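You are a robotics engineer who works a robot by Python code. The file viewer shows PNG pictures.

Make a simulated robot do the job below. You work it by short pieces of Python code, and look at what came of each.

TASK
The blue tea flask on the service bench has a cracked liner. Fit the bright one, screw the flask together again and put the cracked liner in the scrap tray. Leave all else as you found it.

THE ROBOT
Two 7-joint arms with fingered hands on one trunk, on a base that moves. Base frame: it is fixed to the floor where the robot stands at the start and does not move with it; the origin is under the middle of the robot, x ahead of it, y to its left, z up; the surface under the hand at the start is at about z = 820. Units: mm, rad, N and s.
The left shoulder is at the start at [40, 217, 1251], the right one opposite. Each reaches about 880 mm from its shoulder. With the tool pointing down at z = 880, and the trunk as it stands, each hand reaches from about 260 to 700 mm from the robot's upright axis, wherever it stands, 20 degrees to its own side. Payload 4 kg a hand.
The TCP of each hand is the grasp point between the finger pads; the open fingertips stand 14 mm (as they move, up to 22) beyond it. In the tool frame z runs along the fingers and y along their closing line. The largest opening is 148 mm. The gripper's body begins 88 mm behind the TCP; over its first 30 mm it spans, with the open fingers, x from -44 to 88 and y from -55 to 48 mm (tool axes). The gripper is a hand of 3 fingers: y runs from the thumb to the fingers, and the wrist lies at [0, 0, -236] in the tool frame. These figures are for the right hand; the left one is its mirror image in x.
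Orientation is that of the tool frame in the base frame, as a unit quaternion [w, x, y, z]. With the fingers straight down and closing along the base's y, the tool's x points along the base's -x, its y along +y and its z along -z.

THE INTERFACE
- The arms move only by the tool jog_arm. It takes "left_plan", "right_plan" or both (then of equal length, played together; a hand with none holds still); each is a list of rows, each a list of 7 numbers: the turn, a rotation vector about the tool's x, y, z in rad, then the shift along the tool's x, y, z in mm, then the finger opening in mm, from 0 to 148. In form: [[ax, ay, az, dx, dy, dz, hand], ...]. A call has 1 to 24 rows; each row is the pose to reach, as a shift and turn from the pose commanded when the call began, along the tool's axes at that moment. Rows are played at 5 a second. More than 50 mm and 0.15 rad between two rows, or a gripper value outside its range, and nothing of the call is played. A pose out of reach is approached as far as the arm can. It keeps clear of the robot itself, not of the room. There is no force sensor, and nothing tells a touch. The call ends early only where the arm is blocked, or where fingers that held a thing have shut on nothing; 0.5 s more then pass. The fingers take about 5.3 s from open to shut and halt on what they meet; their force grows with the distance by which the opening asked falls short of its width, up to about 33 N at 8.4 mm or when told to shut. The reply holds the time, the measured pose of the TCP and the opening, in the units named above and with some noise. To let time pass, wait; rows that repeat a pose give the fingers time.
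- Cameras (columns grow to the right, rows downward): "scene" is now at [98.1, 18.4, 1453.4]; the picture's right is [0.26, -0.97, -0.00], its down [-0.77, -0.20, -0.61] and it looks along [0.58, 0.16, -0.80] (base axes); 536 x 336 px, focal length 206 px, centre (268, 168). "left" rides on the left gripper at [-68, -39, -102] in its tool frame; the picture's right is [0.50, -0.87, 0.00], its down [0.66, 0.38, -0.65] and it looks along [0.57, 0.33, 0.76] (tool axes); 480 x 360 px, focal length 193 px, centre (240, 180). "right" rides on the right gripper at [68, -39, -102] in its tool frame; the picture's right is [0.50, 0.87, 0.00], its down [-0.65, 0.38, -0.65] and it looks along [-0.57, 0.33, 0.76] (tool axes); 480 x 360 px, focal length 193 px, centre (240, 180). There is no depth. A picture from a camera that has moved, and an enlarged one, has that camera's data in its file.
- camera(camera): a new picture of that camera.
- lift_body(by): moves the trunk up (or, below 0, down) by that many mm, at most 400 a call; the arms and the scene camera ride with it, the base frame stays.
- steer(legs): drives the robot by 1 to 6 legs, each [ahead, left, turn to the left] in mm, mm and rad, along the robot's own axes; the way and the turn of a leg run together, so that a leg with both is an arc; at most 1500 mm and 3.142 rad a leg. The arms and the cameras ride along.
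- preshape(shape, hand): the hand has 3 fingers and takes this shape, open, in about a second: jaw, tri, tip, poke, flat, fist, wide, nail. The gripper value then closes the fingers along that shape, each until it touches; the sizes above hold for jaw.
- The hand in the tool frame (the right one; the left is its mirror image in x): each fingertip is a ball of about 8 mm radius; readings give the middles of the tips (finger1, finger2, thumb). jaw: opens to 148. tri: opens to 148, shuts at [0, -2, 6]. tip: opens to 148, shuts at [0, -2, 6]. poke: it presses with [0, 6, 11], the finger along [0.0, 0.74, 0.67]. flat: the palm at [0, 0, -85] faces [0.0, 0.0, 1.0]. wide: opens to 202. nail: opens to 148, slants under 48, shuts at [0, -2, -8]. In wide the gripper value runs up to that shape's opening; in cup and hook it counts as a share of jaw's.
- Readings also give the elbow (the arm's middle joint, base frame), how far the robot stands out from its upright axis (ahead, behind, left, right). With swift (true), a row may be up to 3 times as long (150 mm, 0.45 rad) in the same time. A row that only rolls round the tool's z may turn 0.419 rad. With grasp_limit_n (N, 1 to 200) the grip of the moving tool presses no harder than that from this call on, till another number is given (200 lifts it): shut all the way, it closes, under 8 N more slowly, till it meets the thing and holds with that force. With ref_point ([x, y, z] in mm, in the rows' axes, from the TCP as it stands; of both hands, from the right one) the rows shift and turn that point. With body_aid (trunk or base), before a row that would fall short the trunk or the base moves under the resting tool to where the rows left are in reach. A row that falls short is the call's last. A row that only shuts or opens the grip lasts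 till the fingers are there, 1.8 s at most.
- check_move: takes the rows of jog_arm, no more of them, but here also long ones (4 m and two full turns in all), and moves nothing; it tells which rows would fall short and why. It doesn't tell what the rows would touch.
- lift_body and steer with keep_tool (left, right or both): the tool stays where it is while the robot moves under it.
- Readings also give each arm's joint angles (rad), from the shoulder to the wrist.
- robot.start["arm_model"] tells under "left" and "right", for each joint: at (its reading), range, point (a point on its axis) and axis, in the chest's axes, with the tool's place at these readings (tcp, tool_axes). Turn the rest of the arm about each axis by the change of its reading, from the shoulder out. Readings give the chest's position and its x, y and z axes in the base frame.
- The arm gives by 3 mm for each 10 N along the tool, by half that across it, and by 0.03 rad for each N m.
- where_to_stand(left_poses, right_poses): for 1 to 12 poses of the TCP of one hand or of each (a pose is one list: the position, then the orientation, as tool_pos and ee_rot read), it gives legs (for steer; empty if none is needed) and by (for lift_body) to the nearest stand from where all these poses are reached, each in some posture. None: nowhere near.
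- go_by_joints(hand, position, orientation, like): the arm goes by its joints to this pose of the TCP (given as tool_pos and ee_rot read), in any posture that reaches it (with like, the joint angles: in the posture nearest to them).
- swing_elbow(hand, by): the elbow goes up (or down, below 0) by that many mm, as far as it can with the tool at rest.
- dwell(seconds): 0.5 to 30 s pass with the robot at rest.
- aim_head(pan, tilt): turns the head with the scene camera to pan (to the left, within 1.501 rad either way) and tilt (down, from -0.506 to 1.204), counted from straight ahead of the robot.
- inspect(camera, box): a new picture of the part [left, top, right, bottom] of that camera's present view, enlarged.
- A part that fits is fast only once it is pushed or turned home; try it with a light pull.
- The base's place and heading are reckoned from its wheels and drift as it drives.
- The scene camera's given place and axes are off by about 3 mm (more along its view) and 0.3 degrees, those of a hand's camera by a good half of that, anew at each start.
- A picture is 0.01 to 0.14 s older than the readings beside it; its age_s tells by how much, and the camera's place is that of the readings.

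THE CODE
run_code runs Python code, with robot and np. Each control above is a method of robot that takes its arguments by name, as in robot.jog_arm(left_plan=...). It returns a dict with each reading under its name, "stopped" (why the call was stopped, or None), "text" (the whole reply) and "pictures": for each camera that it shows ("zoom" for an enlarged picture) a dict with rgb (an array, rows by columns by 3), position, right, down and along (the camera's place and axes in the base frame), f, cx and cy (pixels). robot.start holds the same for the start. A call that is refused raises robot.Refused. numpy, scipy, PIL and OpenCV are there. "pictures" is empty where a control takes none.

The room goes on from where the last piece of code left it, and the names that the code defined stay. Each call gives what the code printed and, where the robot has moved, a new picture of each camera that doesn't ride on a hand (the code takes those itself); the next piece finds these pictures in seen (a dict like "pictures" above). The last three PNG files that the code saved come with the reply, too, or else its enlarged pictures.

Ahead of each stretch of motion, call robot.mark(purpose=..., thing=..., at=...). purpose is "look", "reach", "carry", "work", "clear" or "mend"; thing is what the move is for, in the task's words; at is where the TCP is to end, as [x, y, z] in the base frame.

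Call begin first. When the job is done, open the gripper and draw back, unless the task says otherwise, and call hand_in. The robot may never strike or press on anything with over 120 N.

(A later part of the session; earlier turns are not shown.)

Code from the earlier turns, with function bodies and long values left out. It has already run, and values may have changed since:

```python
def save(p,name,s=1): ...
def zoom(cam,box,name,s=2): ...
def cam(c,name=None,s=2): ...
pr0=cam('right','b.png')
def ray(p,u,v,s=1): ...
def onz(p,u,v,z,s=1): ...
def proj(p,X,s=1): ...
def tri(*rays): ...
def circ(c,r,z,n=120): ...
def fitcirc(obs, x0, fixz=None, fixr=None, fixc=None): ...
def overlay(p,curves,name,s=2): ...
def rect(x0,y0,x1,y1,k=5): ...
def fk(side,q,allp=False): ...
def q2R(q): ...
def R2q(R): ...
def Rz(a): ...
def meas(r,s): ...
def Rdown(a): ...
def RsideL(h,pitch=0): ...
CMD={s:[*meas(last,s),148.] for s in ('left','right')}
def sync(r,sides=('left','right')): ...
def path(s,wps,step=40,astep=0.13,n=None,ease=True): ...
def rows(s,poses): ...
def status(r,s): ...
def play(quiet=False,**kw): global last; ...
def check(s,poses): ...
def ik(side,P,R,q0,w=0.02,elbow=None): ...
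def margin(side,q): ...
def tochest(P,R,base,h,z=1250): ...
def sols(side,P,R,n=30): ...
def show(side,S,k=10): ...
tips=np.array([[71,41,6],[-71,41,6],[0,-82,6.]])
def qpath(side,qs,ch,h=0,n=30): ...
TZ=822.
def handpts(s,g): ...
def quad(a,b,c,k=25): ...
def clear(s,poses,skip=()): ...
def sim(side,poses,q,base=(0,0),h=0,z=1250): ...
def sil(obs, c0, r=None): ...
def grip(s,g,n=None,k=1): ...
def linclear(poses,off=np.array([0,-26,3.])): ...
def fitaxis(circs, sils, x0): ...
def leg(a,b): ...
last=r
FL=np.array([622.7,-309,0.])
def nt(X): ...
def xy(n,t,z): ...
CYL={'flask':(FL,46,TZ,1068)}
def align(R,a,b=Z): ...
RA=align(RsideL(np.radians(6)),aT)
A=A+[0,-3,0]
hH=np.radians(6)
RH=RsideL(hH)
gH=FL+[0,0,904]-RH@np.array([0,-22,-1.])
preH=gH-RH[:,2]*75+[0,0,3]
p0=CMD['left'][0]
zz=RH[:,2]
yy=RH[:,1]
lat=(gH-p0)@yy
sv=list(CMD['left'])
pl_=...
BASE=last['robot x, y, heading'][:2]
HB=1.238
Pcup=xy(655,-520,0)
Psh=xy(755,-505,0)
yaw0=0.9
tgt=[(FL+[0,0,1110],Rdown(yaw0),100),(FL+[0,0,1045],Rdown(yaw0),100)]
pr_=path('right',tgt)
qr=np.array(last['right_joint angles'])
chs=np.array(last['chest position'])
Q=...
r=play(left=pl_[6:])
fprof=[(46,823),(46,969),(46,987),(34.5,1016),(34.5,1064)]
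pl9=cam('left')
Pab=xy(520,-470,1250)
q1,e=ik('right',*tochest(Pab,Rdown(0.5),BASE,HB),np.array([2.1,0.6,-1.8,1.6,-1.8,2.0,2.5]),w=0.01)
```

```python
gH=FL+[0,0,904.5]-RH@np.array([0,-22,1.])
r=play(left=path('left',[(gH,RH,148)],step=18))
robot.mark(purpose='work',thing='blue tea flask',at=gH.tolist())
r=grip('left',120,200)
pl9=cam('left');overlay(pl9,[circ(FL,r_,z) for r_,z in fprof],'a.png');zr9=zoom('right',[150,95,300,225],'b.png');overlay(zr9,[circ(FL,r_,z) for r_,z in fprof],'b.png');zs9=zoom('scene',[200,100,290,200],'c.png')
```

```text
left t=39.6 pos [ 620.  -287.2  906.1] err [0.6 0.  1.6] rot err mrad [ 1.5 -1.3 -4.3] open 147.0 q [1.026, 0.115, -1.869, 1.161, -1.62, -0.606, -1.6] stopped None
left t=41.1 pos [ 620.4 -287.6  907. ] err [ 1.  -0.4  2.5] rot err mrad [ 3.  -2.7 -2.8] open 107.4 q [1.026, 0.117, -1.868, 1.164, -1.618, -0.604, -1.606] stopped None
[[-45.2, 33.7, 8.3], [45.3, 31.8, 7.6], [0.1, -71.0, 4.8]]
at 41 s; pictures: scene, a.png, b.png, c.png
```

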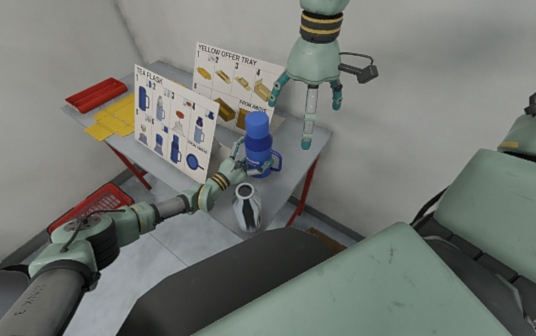

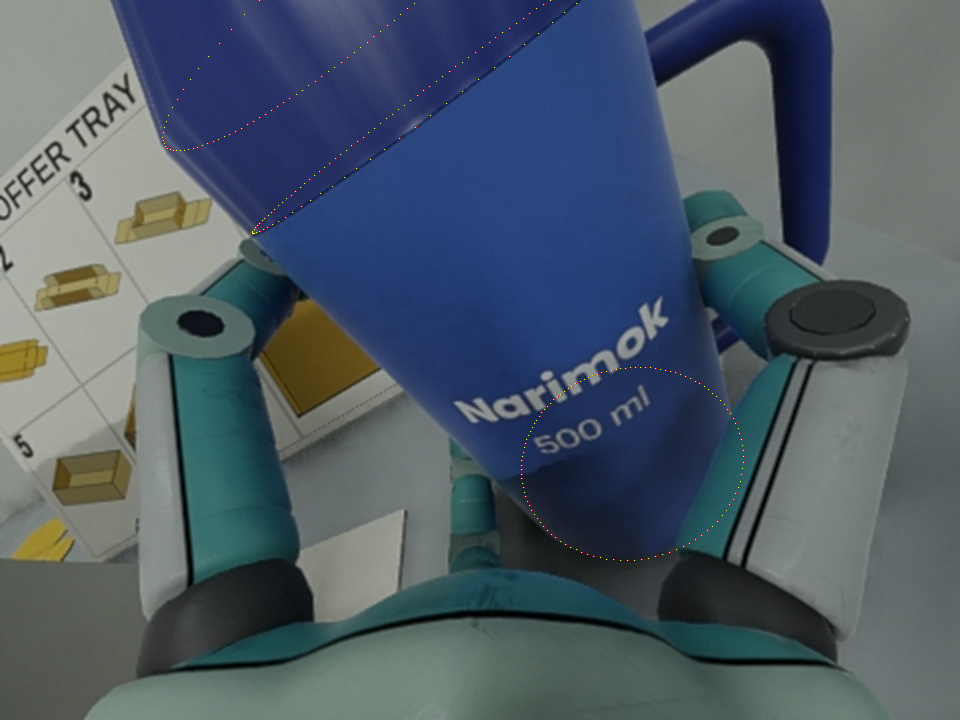

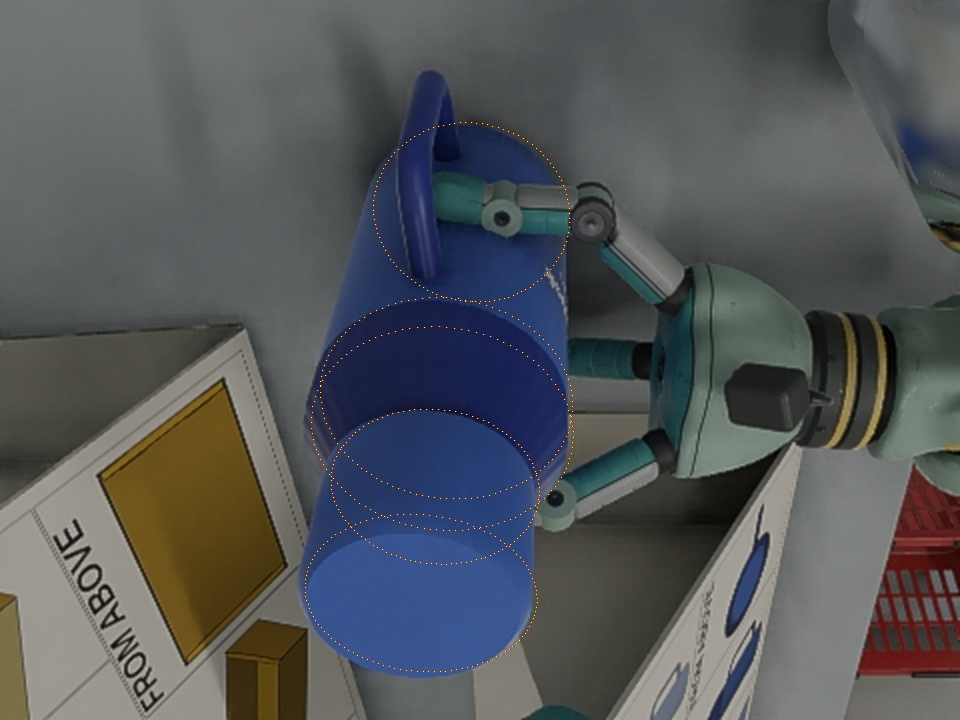

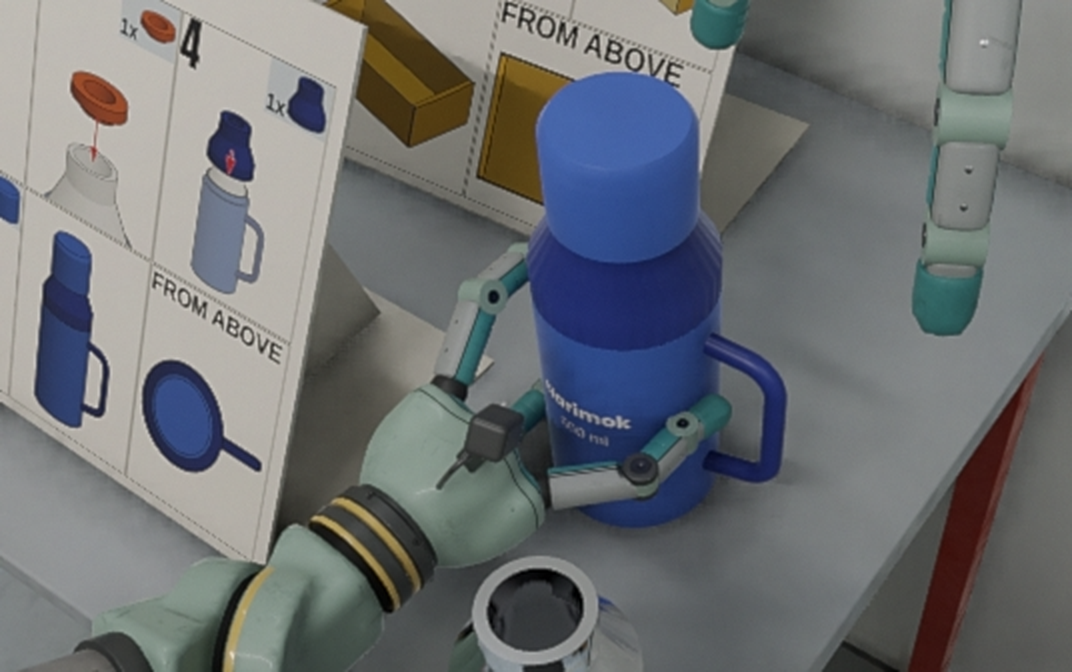

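```python
Pab=xy(520,-470,1265)
q1,e=ik('right',*tochest(Pab,Rdown(0.5),BASE,HB),np.array([2.1,0.6,-1.8,1.6,-1.8,2.0,2.5]),w=0.01)
robot.mark(purpose='reach',thing='flask cup',at=(FL+[0,0,1046]).tolist())
try:
    r=robot.go_by_joints(hand='right',position=Pab.tolist(),orientation=[float(x) for x in R2q(Rdown(0.5))],like=q1.tolist());last=r
    CMD['right'][0]=Pab;CMD['right'][1]=Rdown(0.5);status(r,'right');status(r,'left');print(r['text'])
    pr10=cam('right','a.png')
except robot.Refused as ex: print(ex)
```

```text
right t=48.2 pos [ 623.8 -355.2 1265.4] err [-0.1 -0.   0.4] rot err mrad [-1.5  5.8  3.5] open 147.7 q [2.243, 0.635, -1.834, 1.506, -1.815, 2.183, 2.388] stopped None
left t=48.2 pos [ 618.3 -289.4  906.8] err [-1.1 -2.2  2.3] rot err mrad [ 1.6 -2.8 -1.4] open 121.5 q [1.031, 0.117, -1.876, 1.171, -1.602, -0.609, -1.611] stopped None
time: 48.2
left_tool_pos: [618.3, -289.4, 906.8]
left_ee_rot: [0.707, -0.036, 0.705, 0.037]
left_opening: 121.5
left_shape: jaw
left_fingertips: [[-56.7, 35.5, 6.8], [57.4, 34.7, 7.0], [-0.3, -70.4, 6.5]]
left_joint angles: [1.031, 0.117, -1.876, 1.171, -1.602, -0.609, -1.611]
left_elbow: [146.3, -340.3, 1054.9]
right_tool_pos: [623.8, -355.2, 1265.4]
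right_ee_rot: [-0.003, -0.249, 0.968, 0.0]
right_opening: 147.7
right_shape: jaw
right_fingertips: [[71.4, 40.9, 6.1], [-71.1, 41.6, 6.2], [-0.2, -82.2, 5.5]]
right_joint angles: [2.243, 0.635, -1.834, 1.506, -1.815, 2.183, 2.388]
right_elbow: [728.3, -609.7, 1437.0]
trunk travel left (down, up): [-421.0, 85.0]
robot x, y, heading: [252.3, -748.7, 1.234]
stands out: [602.0, 276.0, 306.0, 487.0]
chest position: [252.6, -742.2, 1248.9]
chest axes: [[0.3266, 0.9451, -0.0046], [-0.9451, 0.3266, 0.0011], [0.0025, 0.004, 1.0]]
head pan, tilt: [-0.449, 0.92]
at 48 s; pictures: scene, a.png
```

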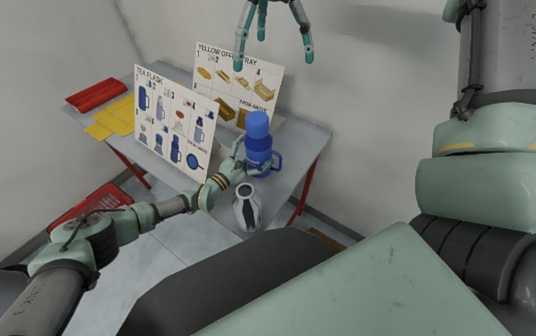

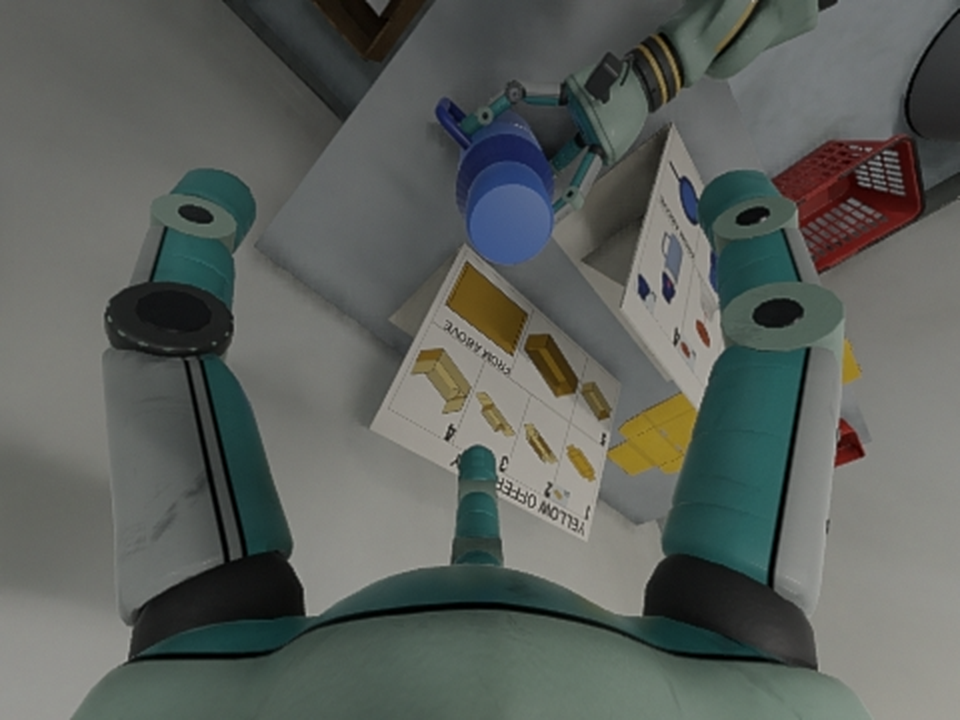

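```python
yaw=0.45
pr_=path('right',[(FL+[0,0,1160],Rdown(yaw),105),(FL+[0,0,1098],Rdown(yaw),92)],step=22)
r=play(right=pr_,left=[(gH,RH,96)]*len(pr_));print(r['left_fingertips'],r['right_fingertips'])
r=robot.camera(camera='right');status(r,'left');status(r,'right') if 'right_tool_pos' in r else None
pr10=r['pictures']['right'];save(pr10,'a.png',2);zr10=zoom('right',[165,60,315,200],'b.png');zs10=zoom('scene',[200,70,310,200],'c.png')
```

```text
left t=50.7 pos [ 618.2 -289.4  906.8] err [-1.2 -2.2  2.3] rot err mrad [ 1.5 -1.3 -1.5] open 92.5 q [1.031, 0.119, -1.874, 1.175, -1.6, -0.607, -1.616] stopped None
right t=50.7 pos [ 622.5 -309.1 1098.1] err [-0.2 -0.1  0.1] rot err mrad [-2.4  1.5 -0.3] open 82.3 q [1.897, 0.637, -1.812, 1.588, -1.895, 1.843, 2.691] stopped None
[[-38.6, 33.0, 5.9], [38.6, 32.6, 6.5], [0.5, -69.8, 4.9]] [[39.7, 22.7, 6.1], [-39.6, 22.0, 6.1], [-0.2, -50.6, 6.3]]
Traceback (most recent call last):
  File "code37", line 5, in <module>
    r=robot.camera(camera='right');status(r,'left');status(r,'right') if 'right_tool_pos' in r else None
                                   ~~~~~~^^^^^^^^^^
  File "code9", line 38, in status
    p,R=meas(r,s)
        ~~~~^^^^^
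  File "code9", line 7, in meas
    def meas(r,s): return np.array(r[s+'_tool_pos'],float),q2R(r[s+'_ee_rot'])
                                   ~^^^^^^^^^^^^^^^
KeyError: 'left_tool_pos'
at 51 s; pictures: scene
```

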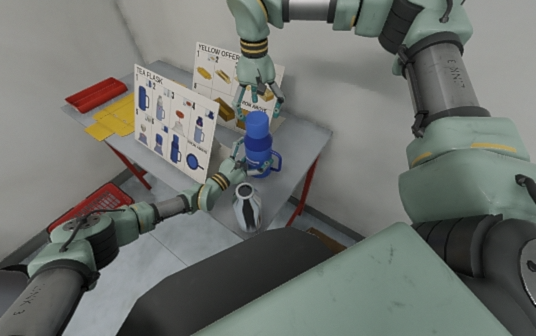

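```python
pr10=cam('right','a.png');zr10=zoom('right',[165,100,315,230],'b.png');zs10=zoom('scene',[200,70,310,200],'c.png')
```

```text
at 51 s; pictures: a.png, b.png, c.png
```

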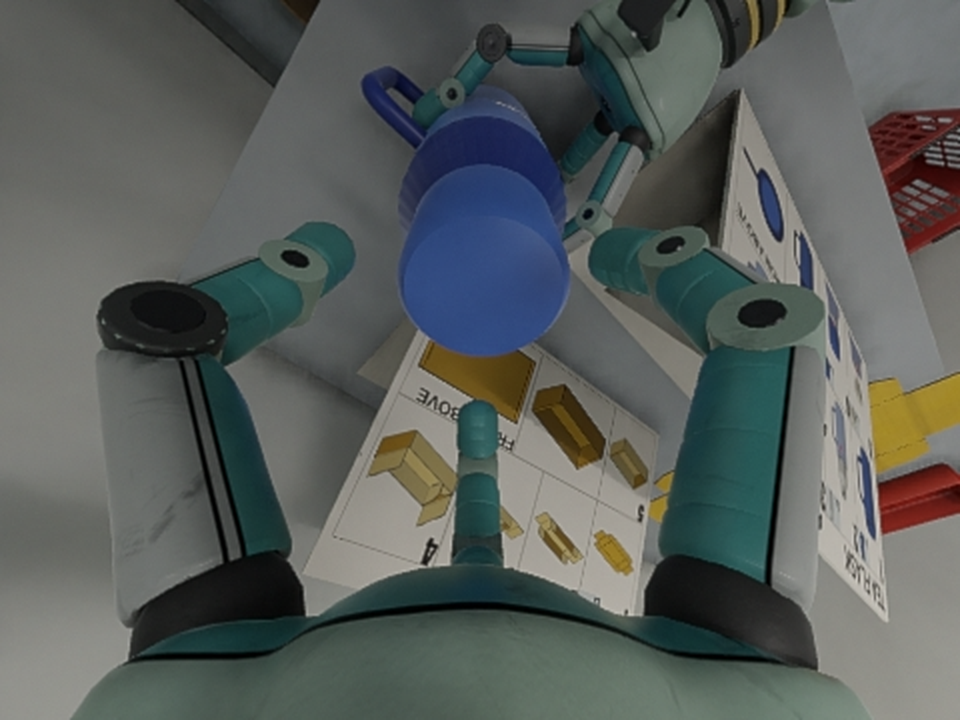

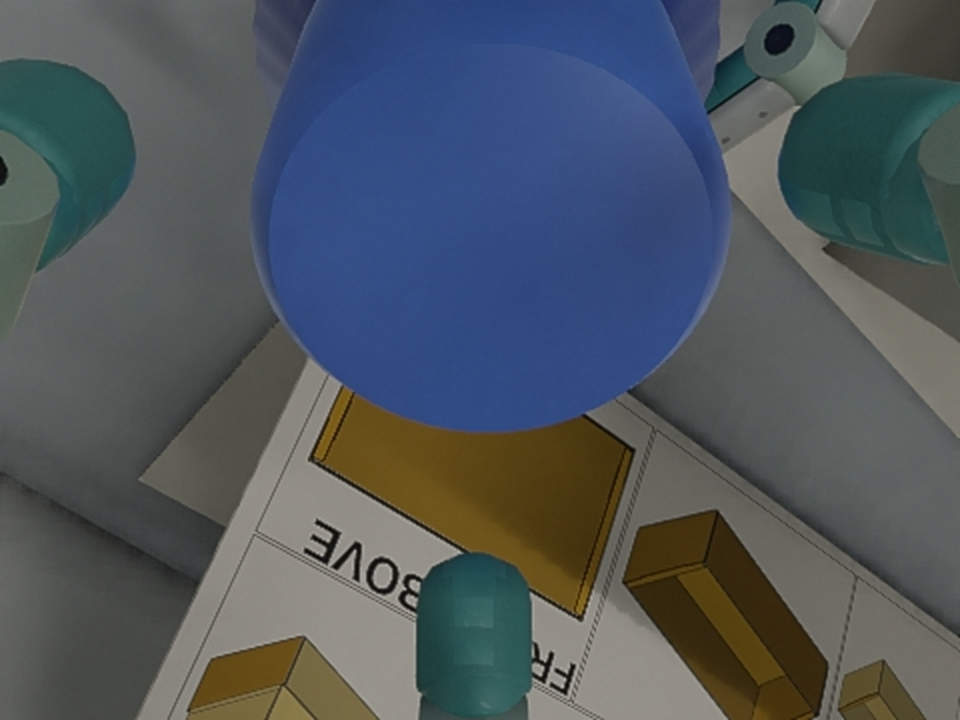

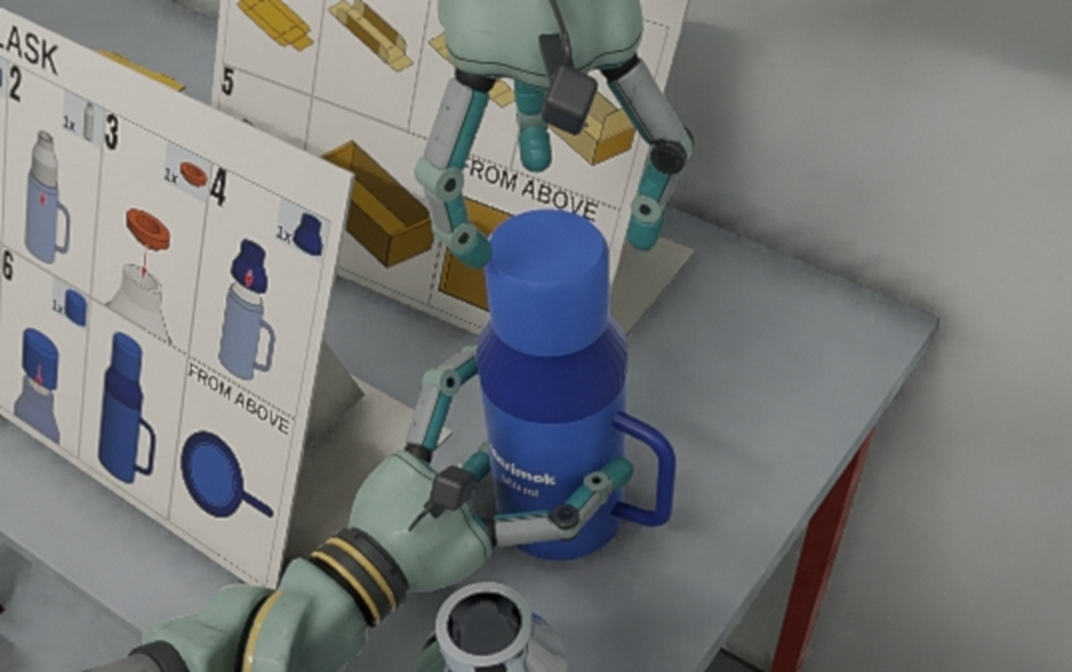

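```python
o=(zr10,2,[(269,235),(290,150),(370,70),(490,44),(600,68),(680,130),(713,215),(690,310),(600,402),(490,431),(380,405),(300,335)])
print(fitcirc([o],[622,-309,1068,31.4],fixz=1068),fitcirc([o],[622,-309,1068,31.4],fixr=31.5))
o2=(pr10,2,[(425,190),(450,171),(485,165),(520,174),(543,195)])
print(fitcirc([o2],[622,-309,1016,34.7],fixz=1016))
pR,RR=meas(last,'right');print(RR.T@(pr10['position']-pR),[np.round(RR.T@pr10[k],3).tolist() for k in('right','down','along')])
pR0,RR0=meas(robot.start,'right');print(proj(pr0,pR0+np.array(robot.start['right_fingertips'])@RR0.T,2))
```

```text
(array([ 621.5, -306.4, 1068. ,   31.5]), 0.28) (array([ 621.5, -306.5, 1068.1,   31.5]), 0.28)
(array([ 623.3, -304.4, 1016. ,   37.3]), 0.13)
[  68.7  -38.9 -102.9] [[0.499, 0.867, -0.003], [-0.656, 0.375, -0.655], [-0.566, 0.329, 0.756]]
[[741.5 198. ]
 [482.8 460.4]
 [224.7 199.9]]
at 51 s; pictures: none, as the robot has not moved
```

```python
AX=np.array([620.8,-306,0.])
def tipc(r,s='right'):
    T=np.array(r[s+'_fingertips']);A_=np.c_[2*T[:,:2],np.ones(3)];x=np.linalg.solve(A_,(T[:,:2]**2).sum(1))
    rad=np.sqrt(x[2]+x[0]**2+x[1]**2);p,R=meas(r,s);c=np.array([x[0],x[1],T[:,2].mean()])
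    print('tips centre tool',c,'dia %.1f'%(2*rad-16),'world',p+R@c);return c
r=play(right=path('right',[(AX+[0,0,1075],Rdown(yaw),92),(AX+[0,0,1046],Rdown(yaw),92)],step=14));tipc(r)
r=grip('right',0,25);tipc(r);status(r,'left');print(r['left_fingertips'])
pr11=cam('right','a.png');pl11=cam('left','b.png');zs11=zoom('scene',[200,70,310,200],'c.png')
```

```text
right t=52.3 pos [ 621.4 -304.8 1045.5] err [ 0.6  1.2 -0.5] rot err mrad [-2.4  1.5 -0.3] open 91.7 q [1.791, 0.637, -1.81, 1.606, -1.941, 1.754, 2.758] stopped None
tips centre tool [-0.1  0.2  6.1] dia 91.7 world [ 621.3 -304.6 1039.4]
right t=54.4 pos [ 621.7 -305.  1045. ] err [ 0.9  1.  -1. ] rot err mrad [-2.4  1.5 -2.2] open 64.0 q [1.791, 0.637, -1.812, 1.607, -1.941, 1.754, 2.759] stopped None
[[33.0, 19.3, 6.5], [-36.2, 20.9, 5.1], [-0.2, -38.4, 4.7]]
tips centre tool [-2.   1.1  5.4] dia 63.0 world [ 623.1 -303.2 1039.6]
left t=54.4 pos [ 618.2 -289.2  906.9] err [-1.2 -2.   2.4] rot err mrad [ 0.1 -1.4 -2.9] open 88.1 q [1.031, 0.119, -1.874, 1.175, -1.6, -0.609, -1.616] stopped None
[[-33.3, 33.9, 6.3], [32.5, 34.2, 6.2], [0.3, -67.4, 4.6]]
at 54 s; pictures: scene, a.png, b.png, c.png
```

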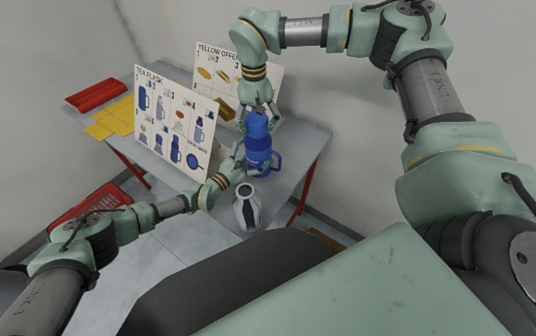

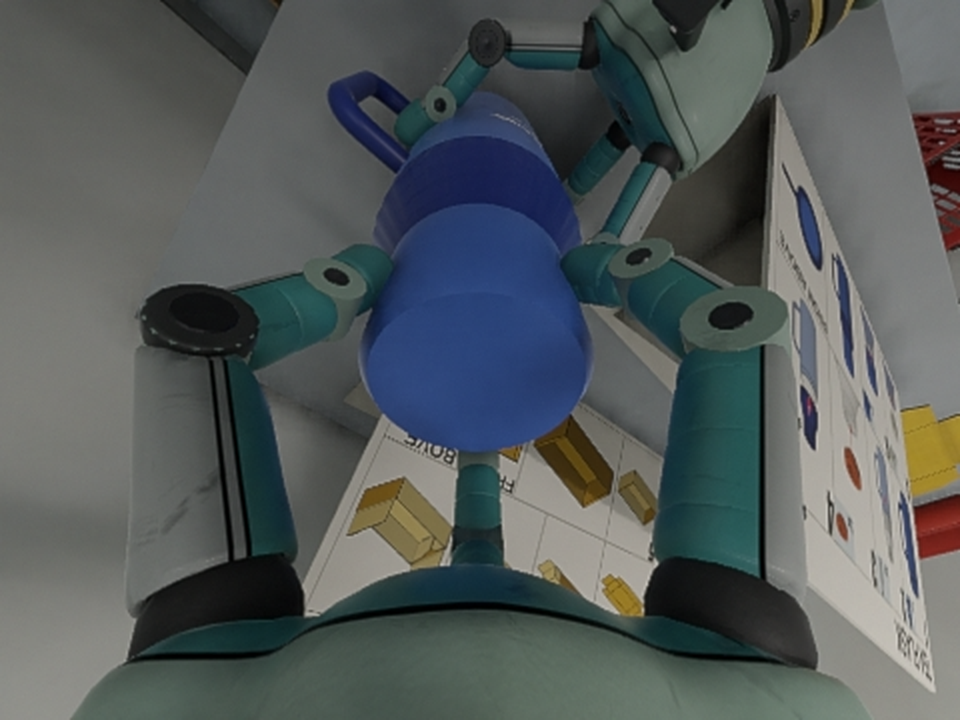

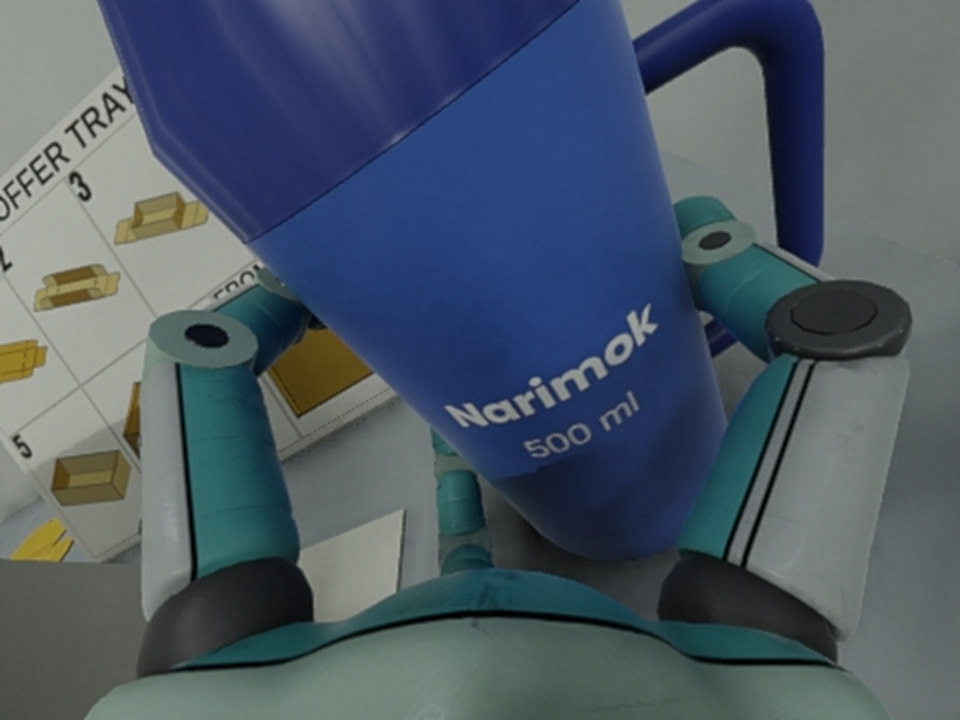

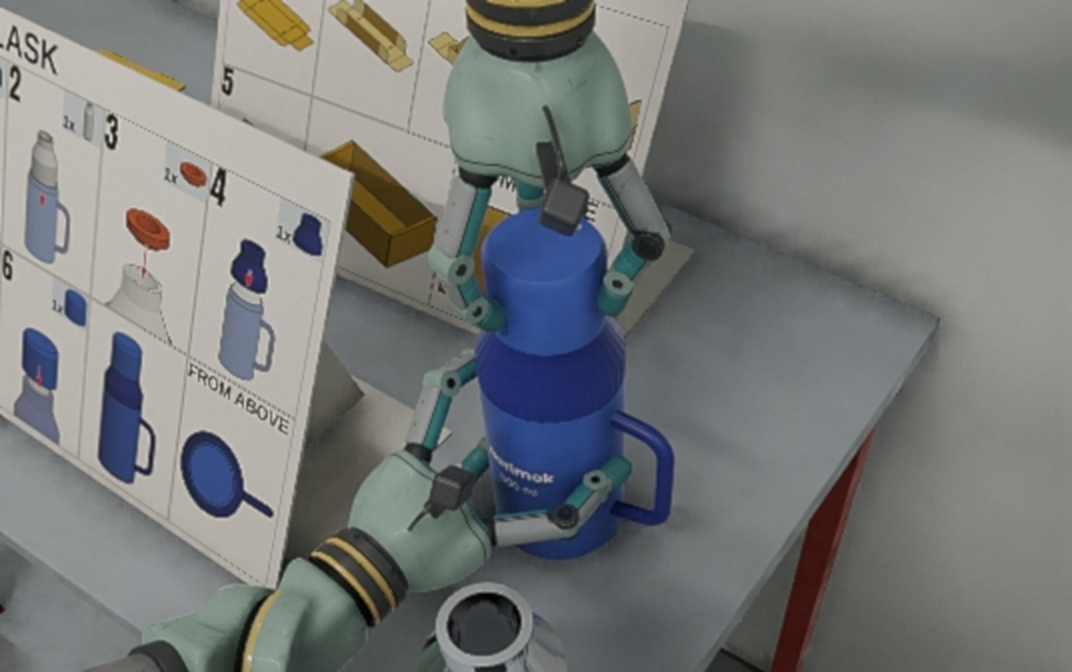

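```python
def twist(dyaw,dz,c,step=0.3,s='right',shift=(0,0)):
    p,R,g=CMD[s];c=np.array([c[0],c[1],0]);C=p+R@c;n=max(1,int(np.ceil(abs(dyaw)/step)));out=[]
    for i in range(1,n+1):
        Ri=Rz(dyaw*i/n)@R;out.append((C-Ri@c+np.array([shift[0],shift[1],dz])*i/n,Ri,g))
    return out
def look3(box=[200,70,310,200]):
    global pR_,pL_,zS_
    pR_=cam('right','a.png');pL_=cam('left','b.png');zS_=zoom('scene',box,'c.png')
def rep(r):
    c=tipc(r);print(r['right_fingertips']);status(r,'left');print(r['left_fingertips']);return c
cc=np.array([-1.5,0.8])
robot.mark(purpose='work',thing='flask cup',at=(AX+[0,0,1050]).tolist())
r=play(right=twist(0.7,0.6,cc,0.14));rep(r);look3()
```

```text
right t=56.2 pos [ 621.  -305.2 1045.2] err [-0.9  1.1 -1.4] rot err mrad [0.6 2.8 0.5] open 64.0 q [1.824, 0.634, -1.864, 1.607, -1.895, 1.707, 2.068] stopped None
tips centre tool [-1.4  1.1  4.9] dia 63.0 world [ 620.5 -303.5 1040.3]
[[34.1, 18.5, 5.2], [-34.7, 22.3, 4.9], [-0.2, -38.4, 4.7]]
left t=56.2 pos [ 618.6 -288.9  906.6] err [-0.8 -1.7  2.1] rot err mrad [ 1.6 -2.8  1.4] open 100.2 q [1.03, 0.119, -1.871, 1.175, -1.597, -0.606, -1.623] stopped None
[[-45.1, 34.5, 5.1], [43.6, 35.3, 6.4], [0.4, -68.8, 5.1]]
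at 56 s; pictures: scene, a.png, b.png, c.png
```

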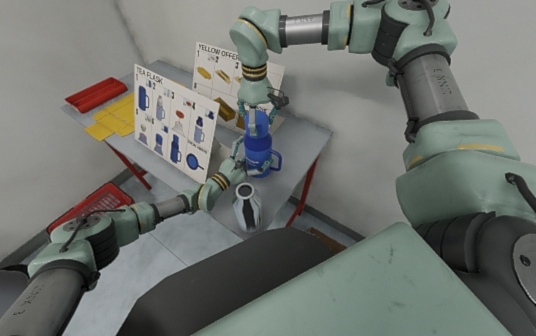

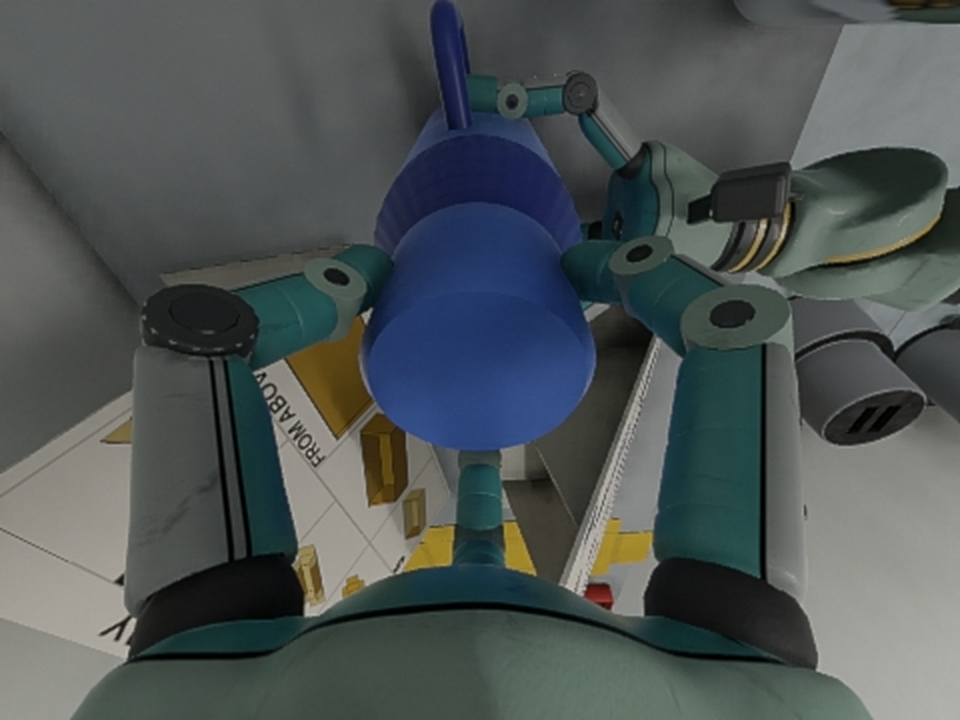

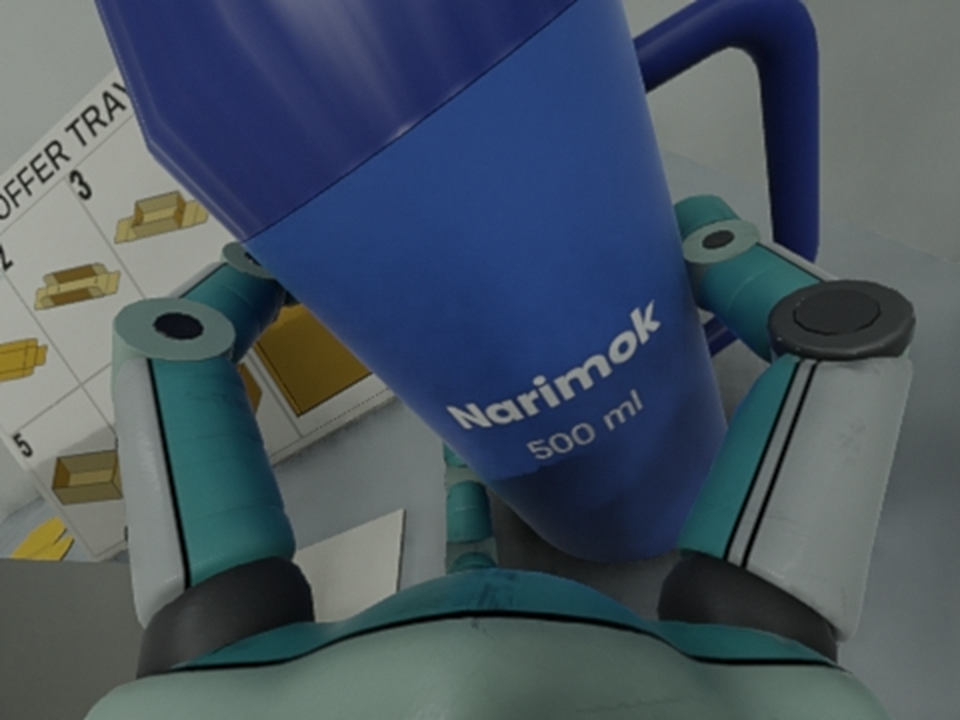

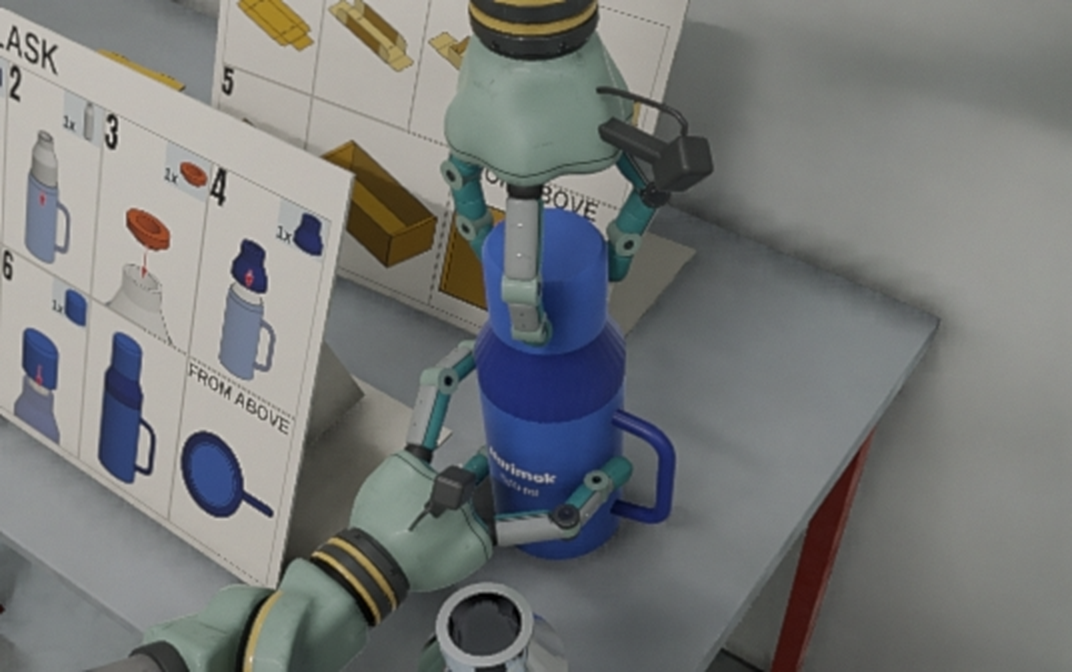

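```python
zS0=zS_;pL0=pL_
r=play(right=twist(2.4,3.5,cc,0.3,shift=(-0.5,1.5)));rep(r);look3()
```

```text
right t=58.5 pos [ 622.2 -301.7 1047.3] err [-0.2  0.1 -2.8] rot err mrad [-2.  -0.4 -3.8] open 64.0 q [1.916, 0.593, -2.021, 1.588, -1.752, 1.576, -0.309] stopped None
tips centre tool [-1.6  1.2  5. ] dia 63.3 world [ 621.2 -303.5 1042.3]
[[34.1, 18.5, 5.2], [-36.1, 20.8, 5.2], [-0.2, -38.4, 4.7]]
left t=58.5 pos [ 619.3 -287.2  905.2] err [-0.1  0.   0.7] rot err mrad [-1.4 -0.1  1.4] open 99.2 q [1.03, 0.117, -1.874, 1.171, -1.6, -0.609, -1.616] stopped None
[[-43.7, 35.6, 6.3], [43.8, 35.8, 5.5], [0.1, -67.3, 5.0]]
at 59 s; pictures: scene, a.png, b.png, c.png
```

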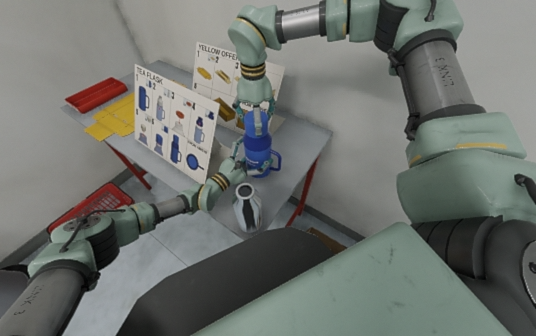

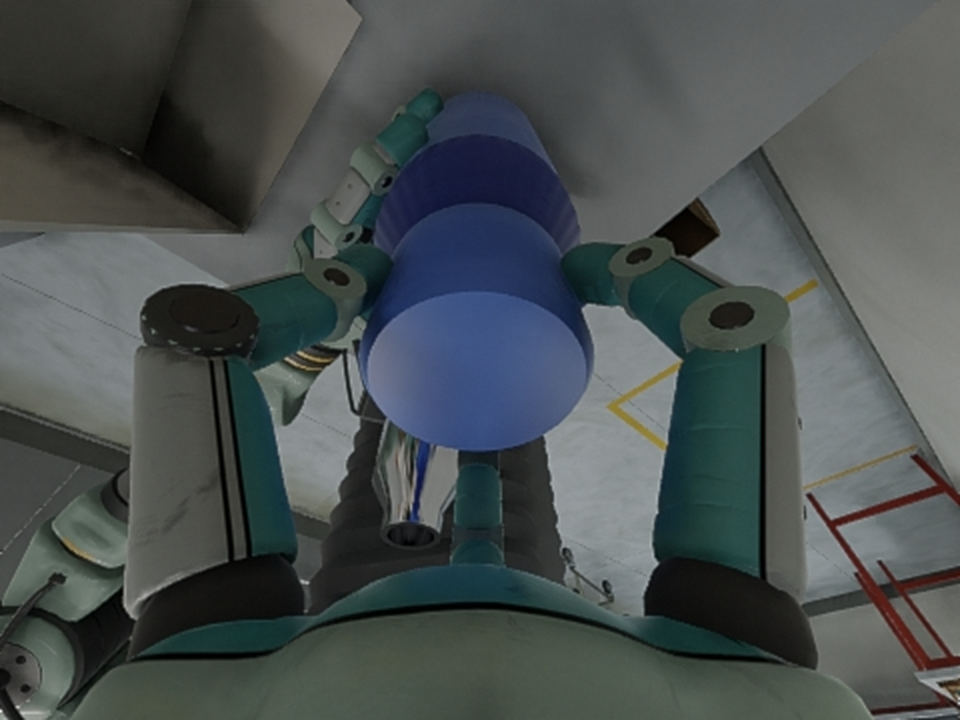

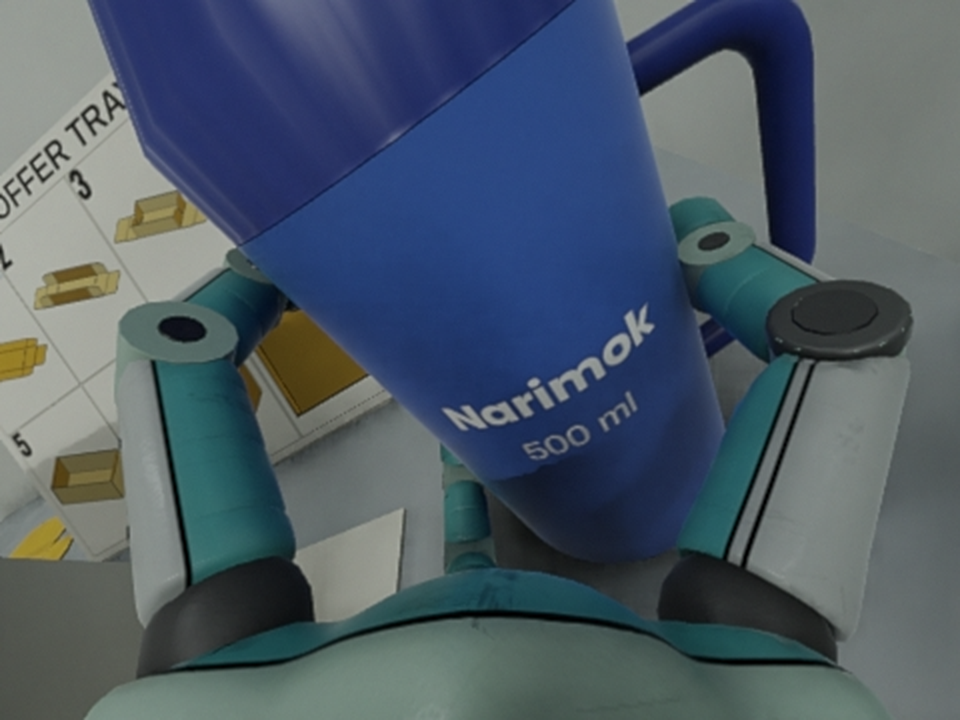

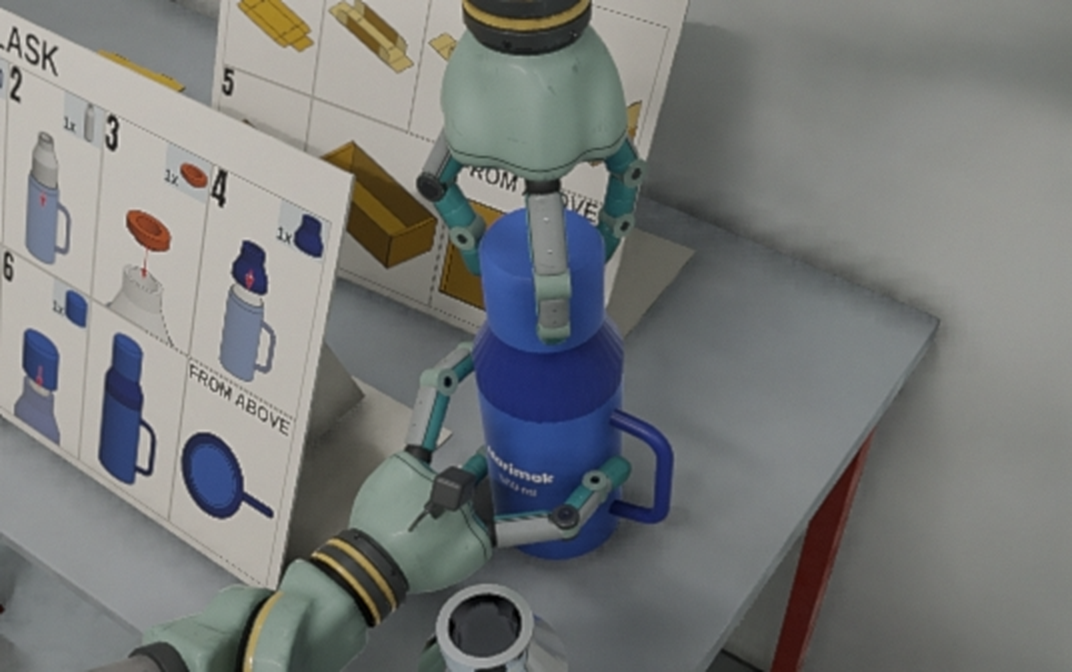

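```python
r=play(right=twist(2.4,1.5,cc,0.3));rep(r);look3();print([l for l in r['text'].split('\n') if 'allow' in l])
```

```text
right t=60.8 pos [ 620.  -302.9 1050.1] err [ 0.4  0.5 -1.5] rot err mrad [-5.9  1.  -2.4] open 64.0 q [1.963, 0.574, -2.093, 1.597, -1.684, 1.52, -2.695] stopped None
tips centre tool [-1.6  1.2  5.1] dia 63.3 world [ 621.9 -302.3 1045. ]
[[33.2, 20.3, 5.3], [-36.1, 20.8, 5.2], [-0.2, -38.4, 4.7]]
left t=60.8 pos [ 619.5 -287.3  905.5] err [ 0.1 -0.1  1. ] rot err mrad [-1.3 -1.5 -1.5] open 99.2 q [1.03, 0.119, -1.874, 1.173, -1.6, -0.609, -1.614] stopped None
[[-42.7, 34.9, 5.9], [42.8, 34.7, 6.3], [-0.3, -68.5, 5.2]]
["right joints allow a turn about the tool's z of: [5.76, -0.175]"]
at 61 s; pictures: scene, a.png, b.png, c.png
```

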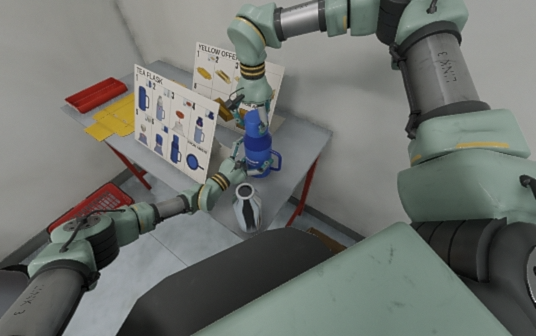

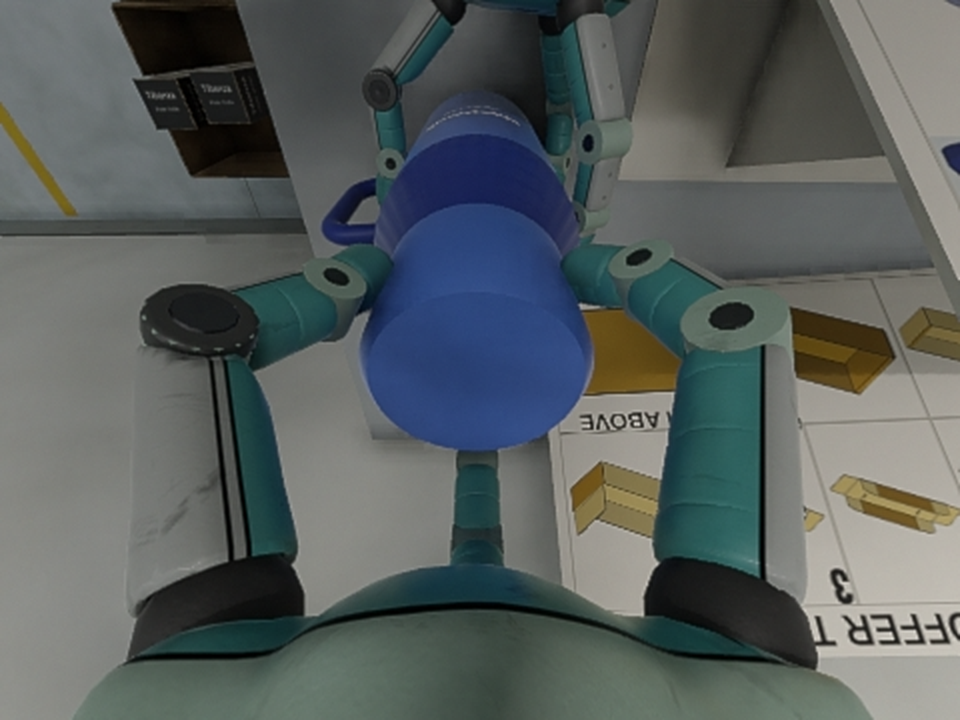

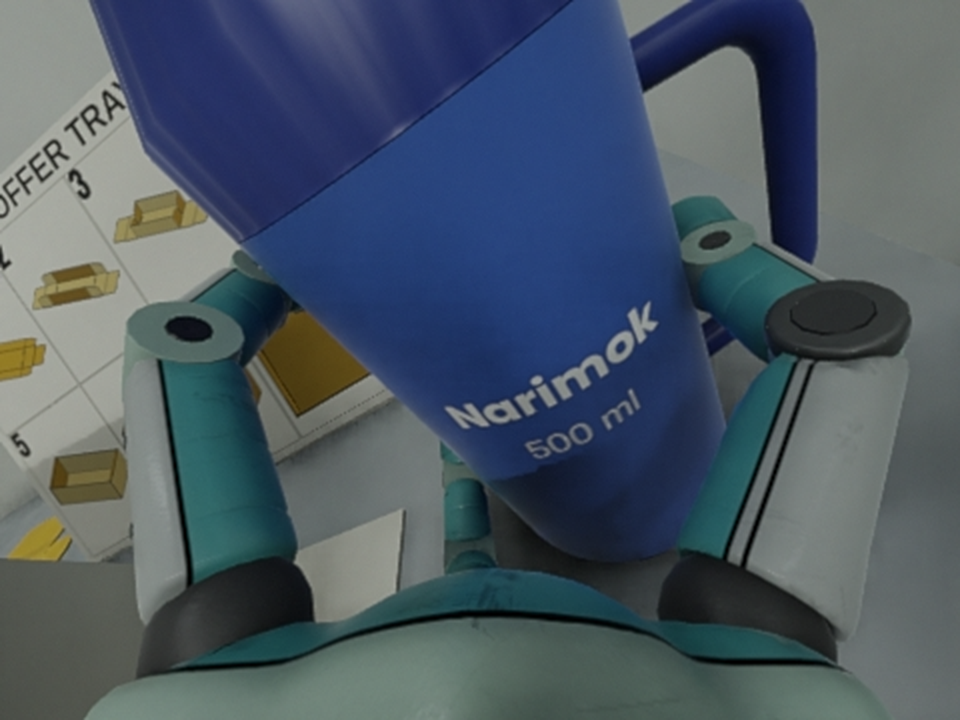

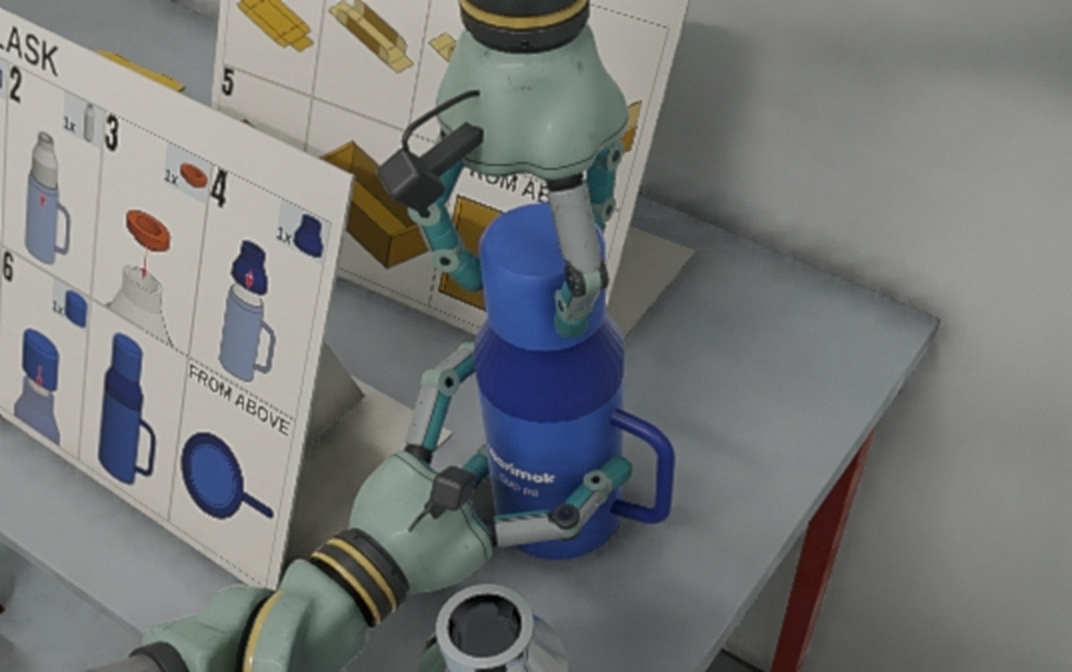

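```python
def lift(dz,step=2,s='right',g=None):
    p,R,g0=CMD[s];n=max(1,int(np.ceil(abs(dz)/step)));return [(p+[0,0,dz*i/n],R,g0 if g is None else g) for i in range(1,n+1)]
r=play(right=lift(4));rep(r);look3()
```

```text
right t=61.9 pos [ 620.3 -304.  1052.1] err [ 0.7 -0.6 -3.5] rot err mrad [-5.6  3.  -4.3] open 64.0 q [1.969, 0.576, -2.091, 1.593, -1.681, 1.525, -2.702] stopped None
tips centre tool [-2.3  0.8  5. ] dia 62.5 world [ 622.7 -304.  1047.1]
[[32.4, 19.1, 5.0], [-36.1, 20.8, 5.2], [-0.2, -38.4, 4.7]]
left t=61.9 pos [ 620.4 -287.5  907.4] err [ 1.  -0.3  2.9] rot err mrad [-5.4 -4.5 -2.9] open 97.4 q [1.031, 0.119, -1.873, 1.175, -1.599, -0.607, -1.613] stopped None
[[-41.3, 35.4, 5.6], [40.7, 35.7, 5.9], [-0.3, -68.5, 5.2]]
at 62 s; pictures: scene, a.png, b.png, c.png
```

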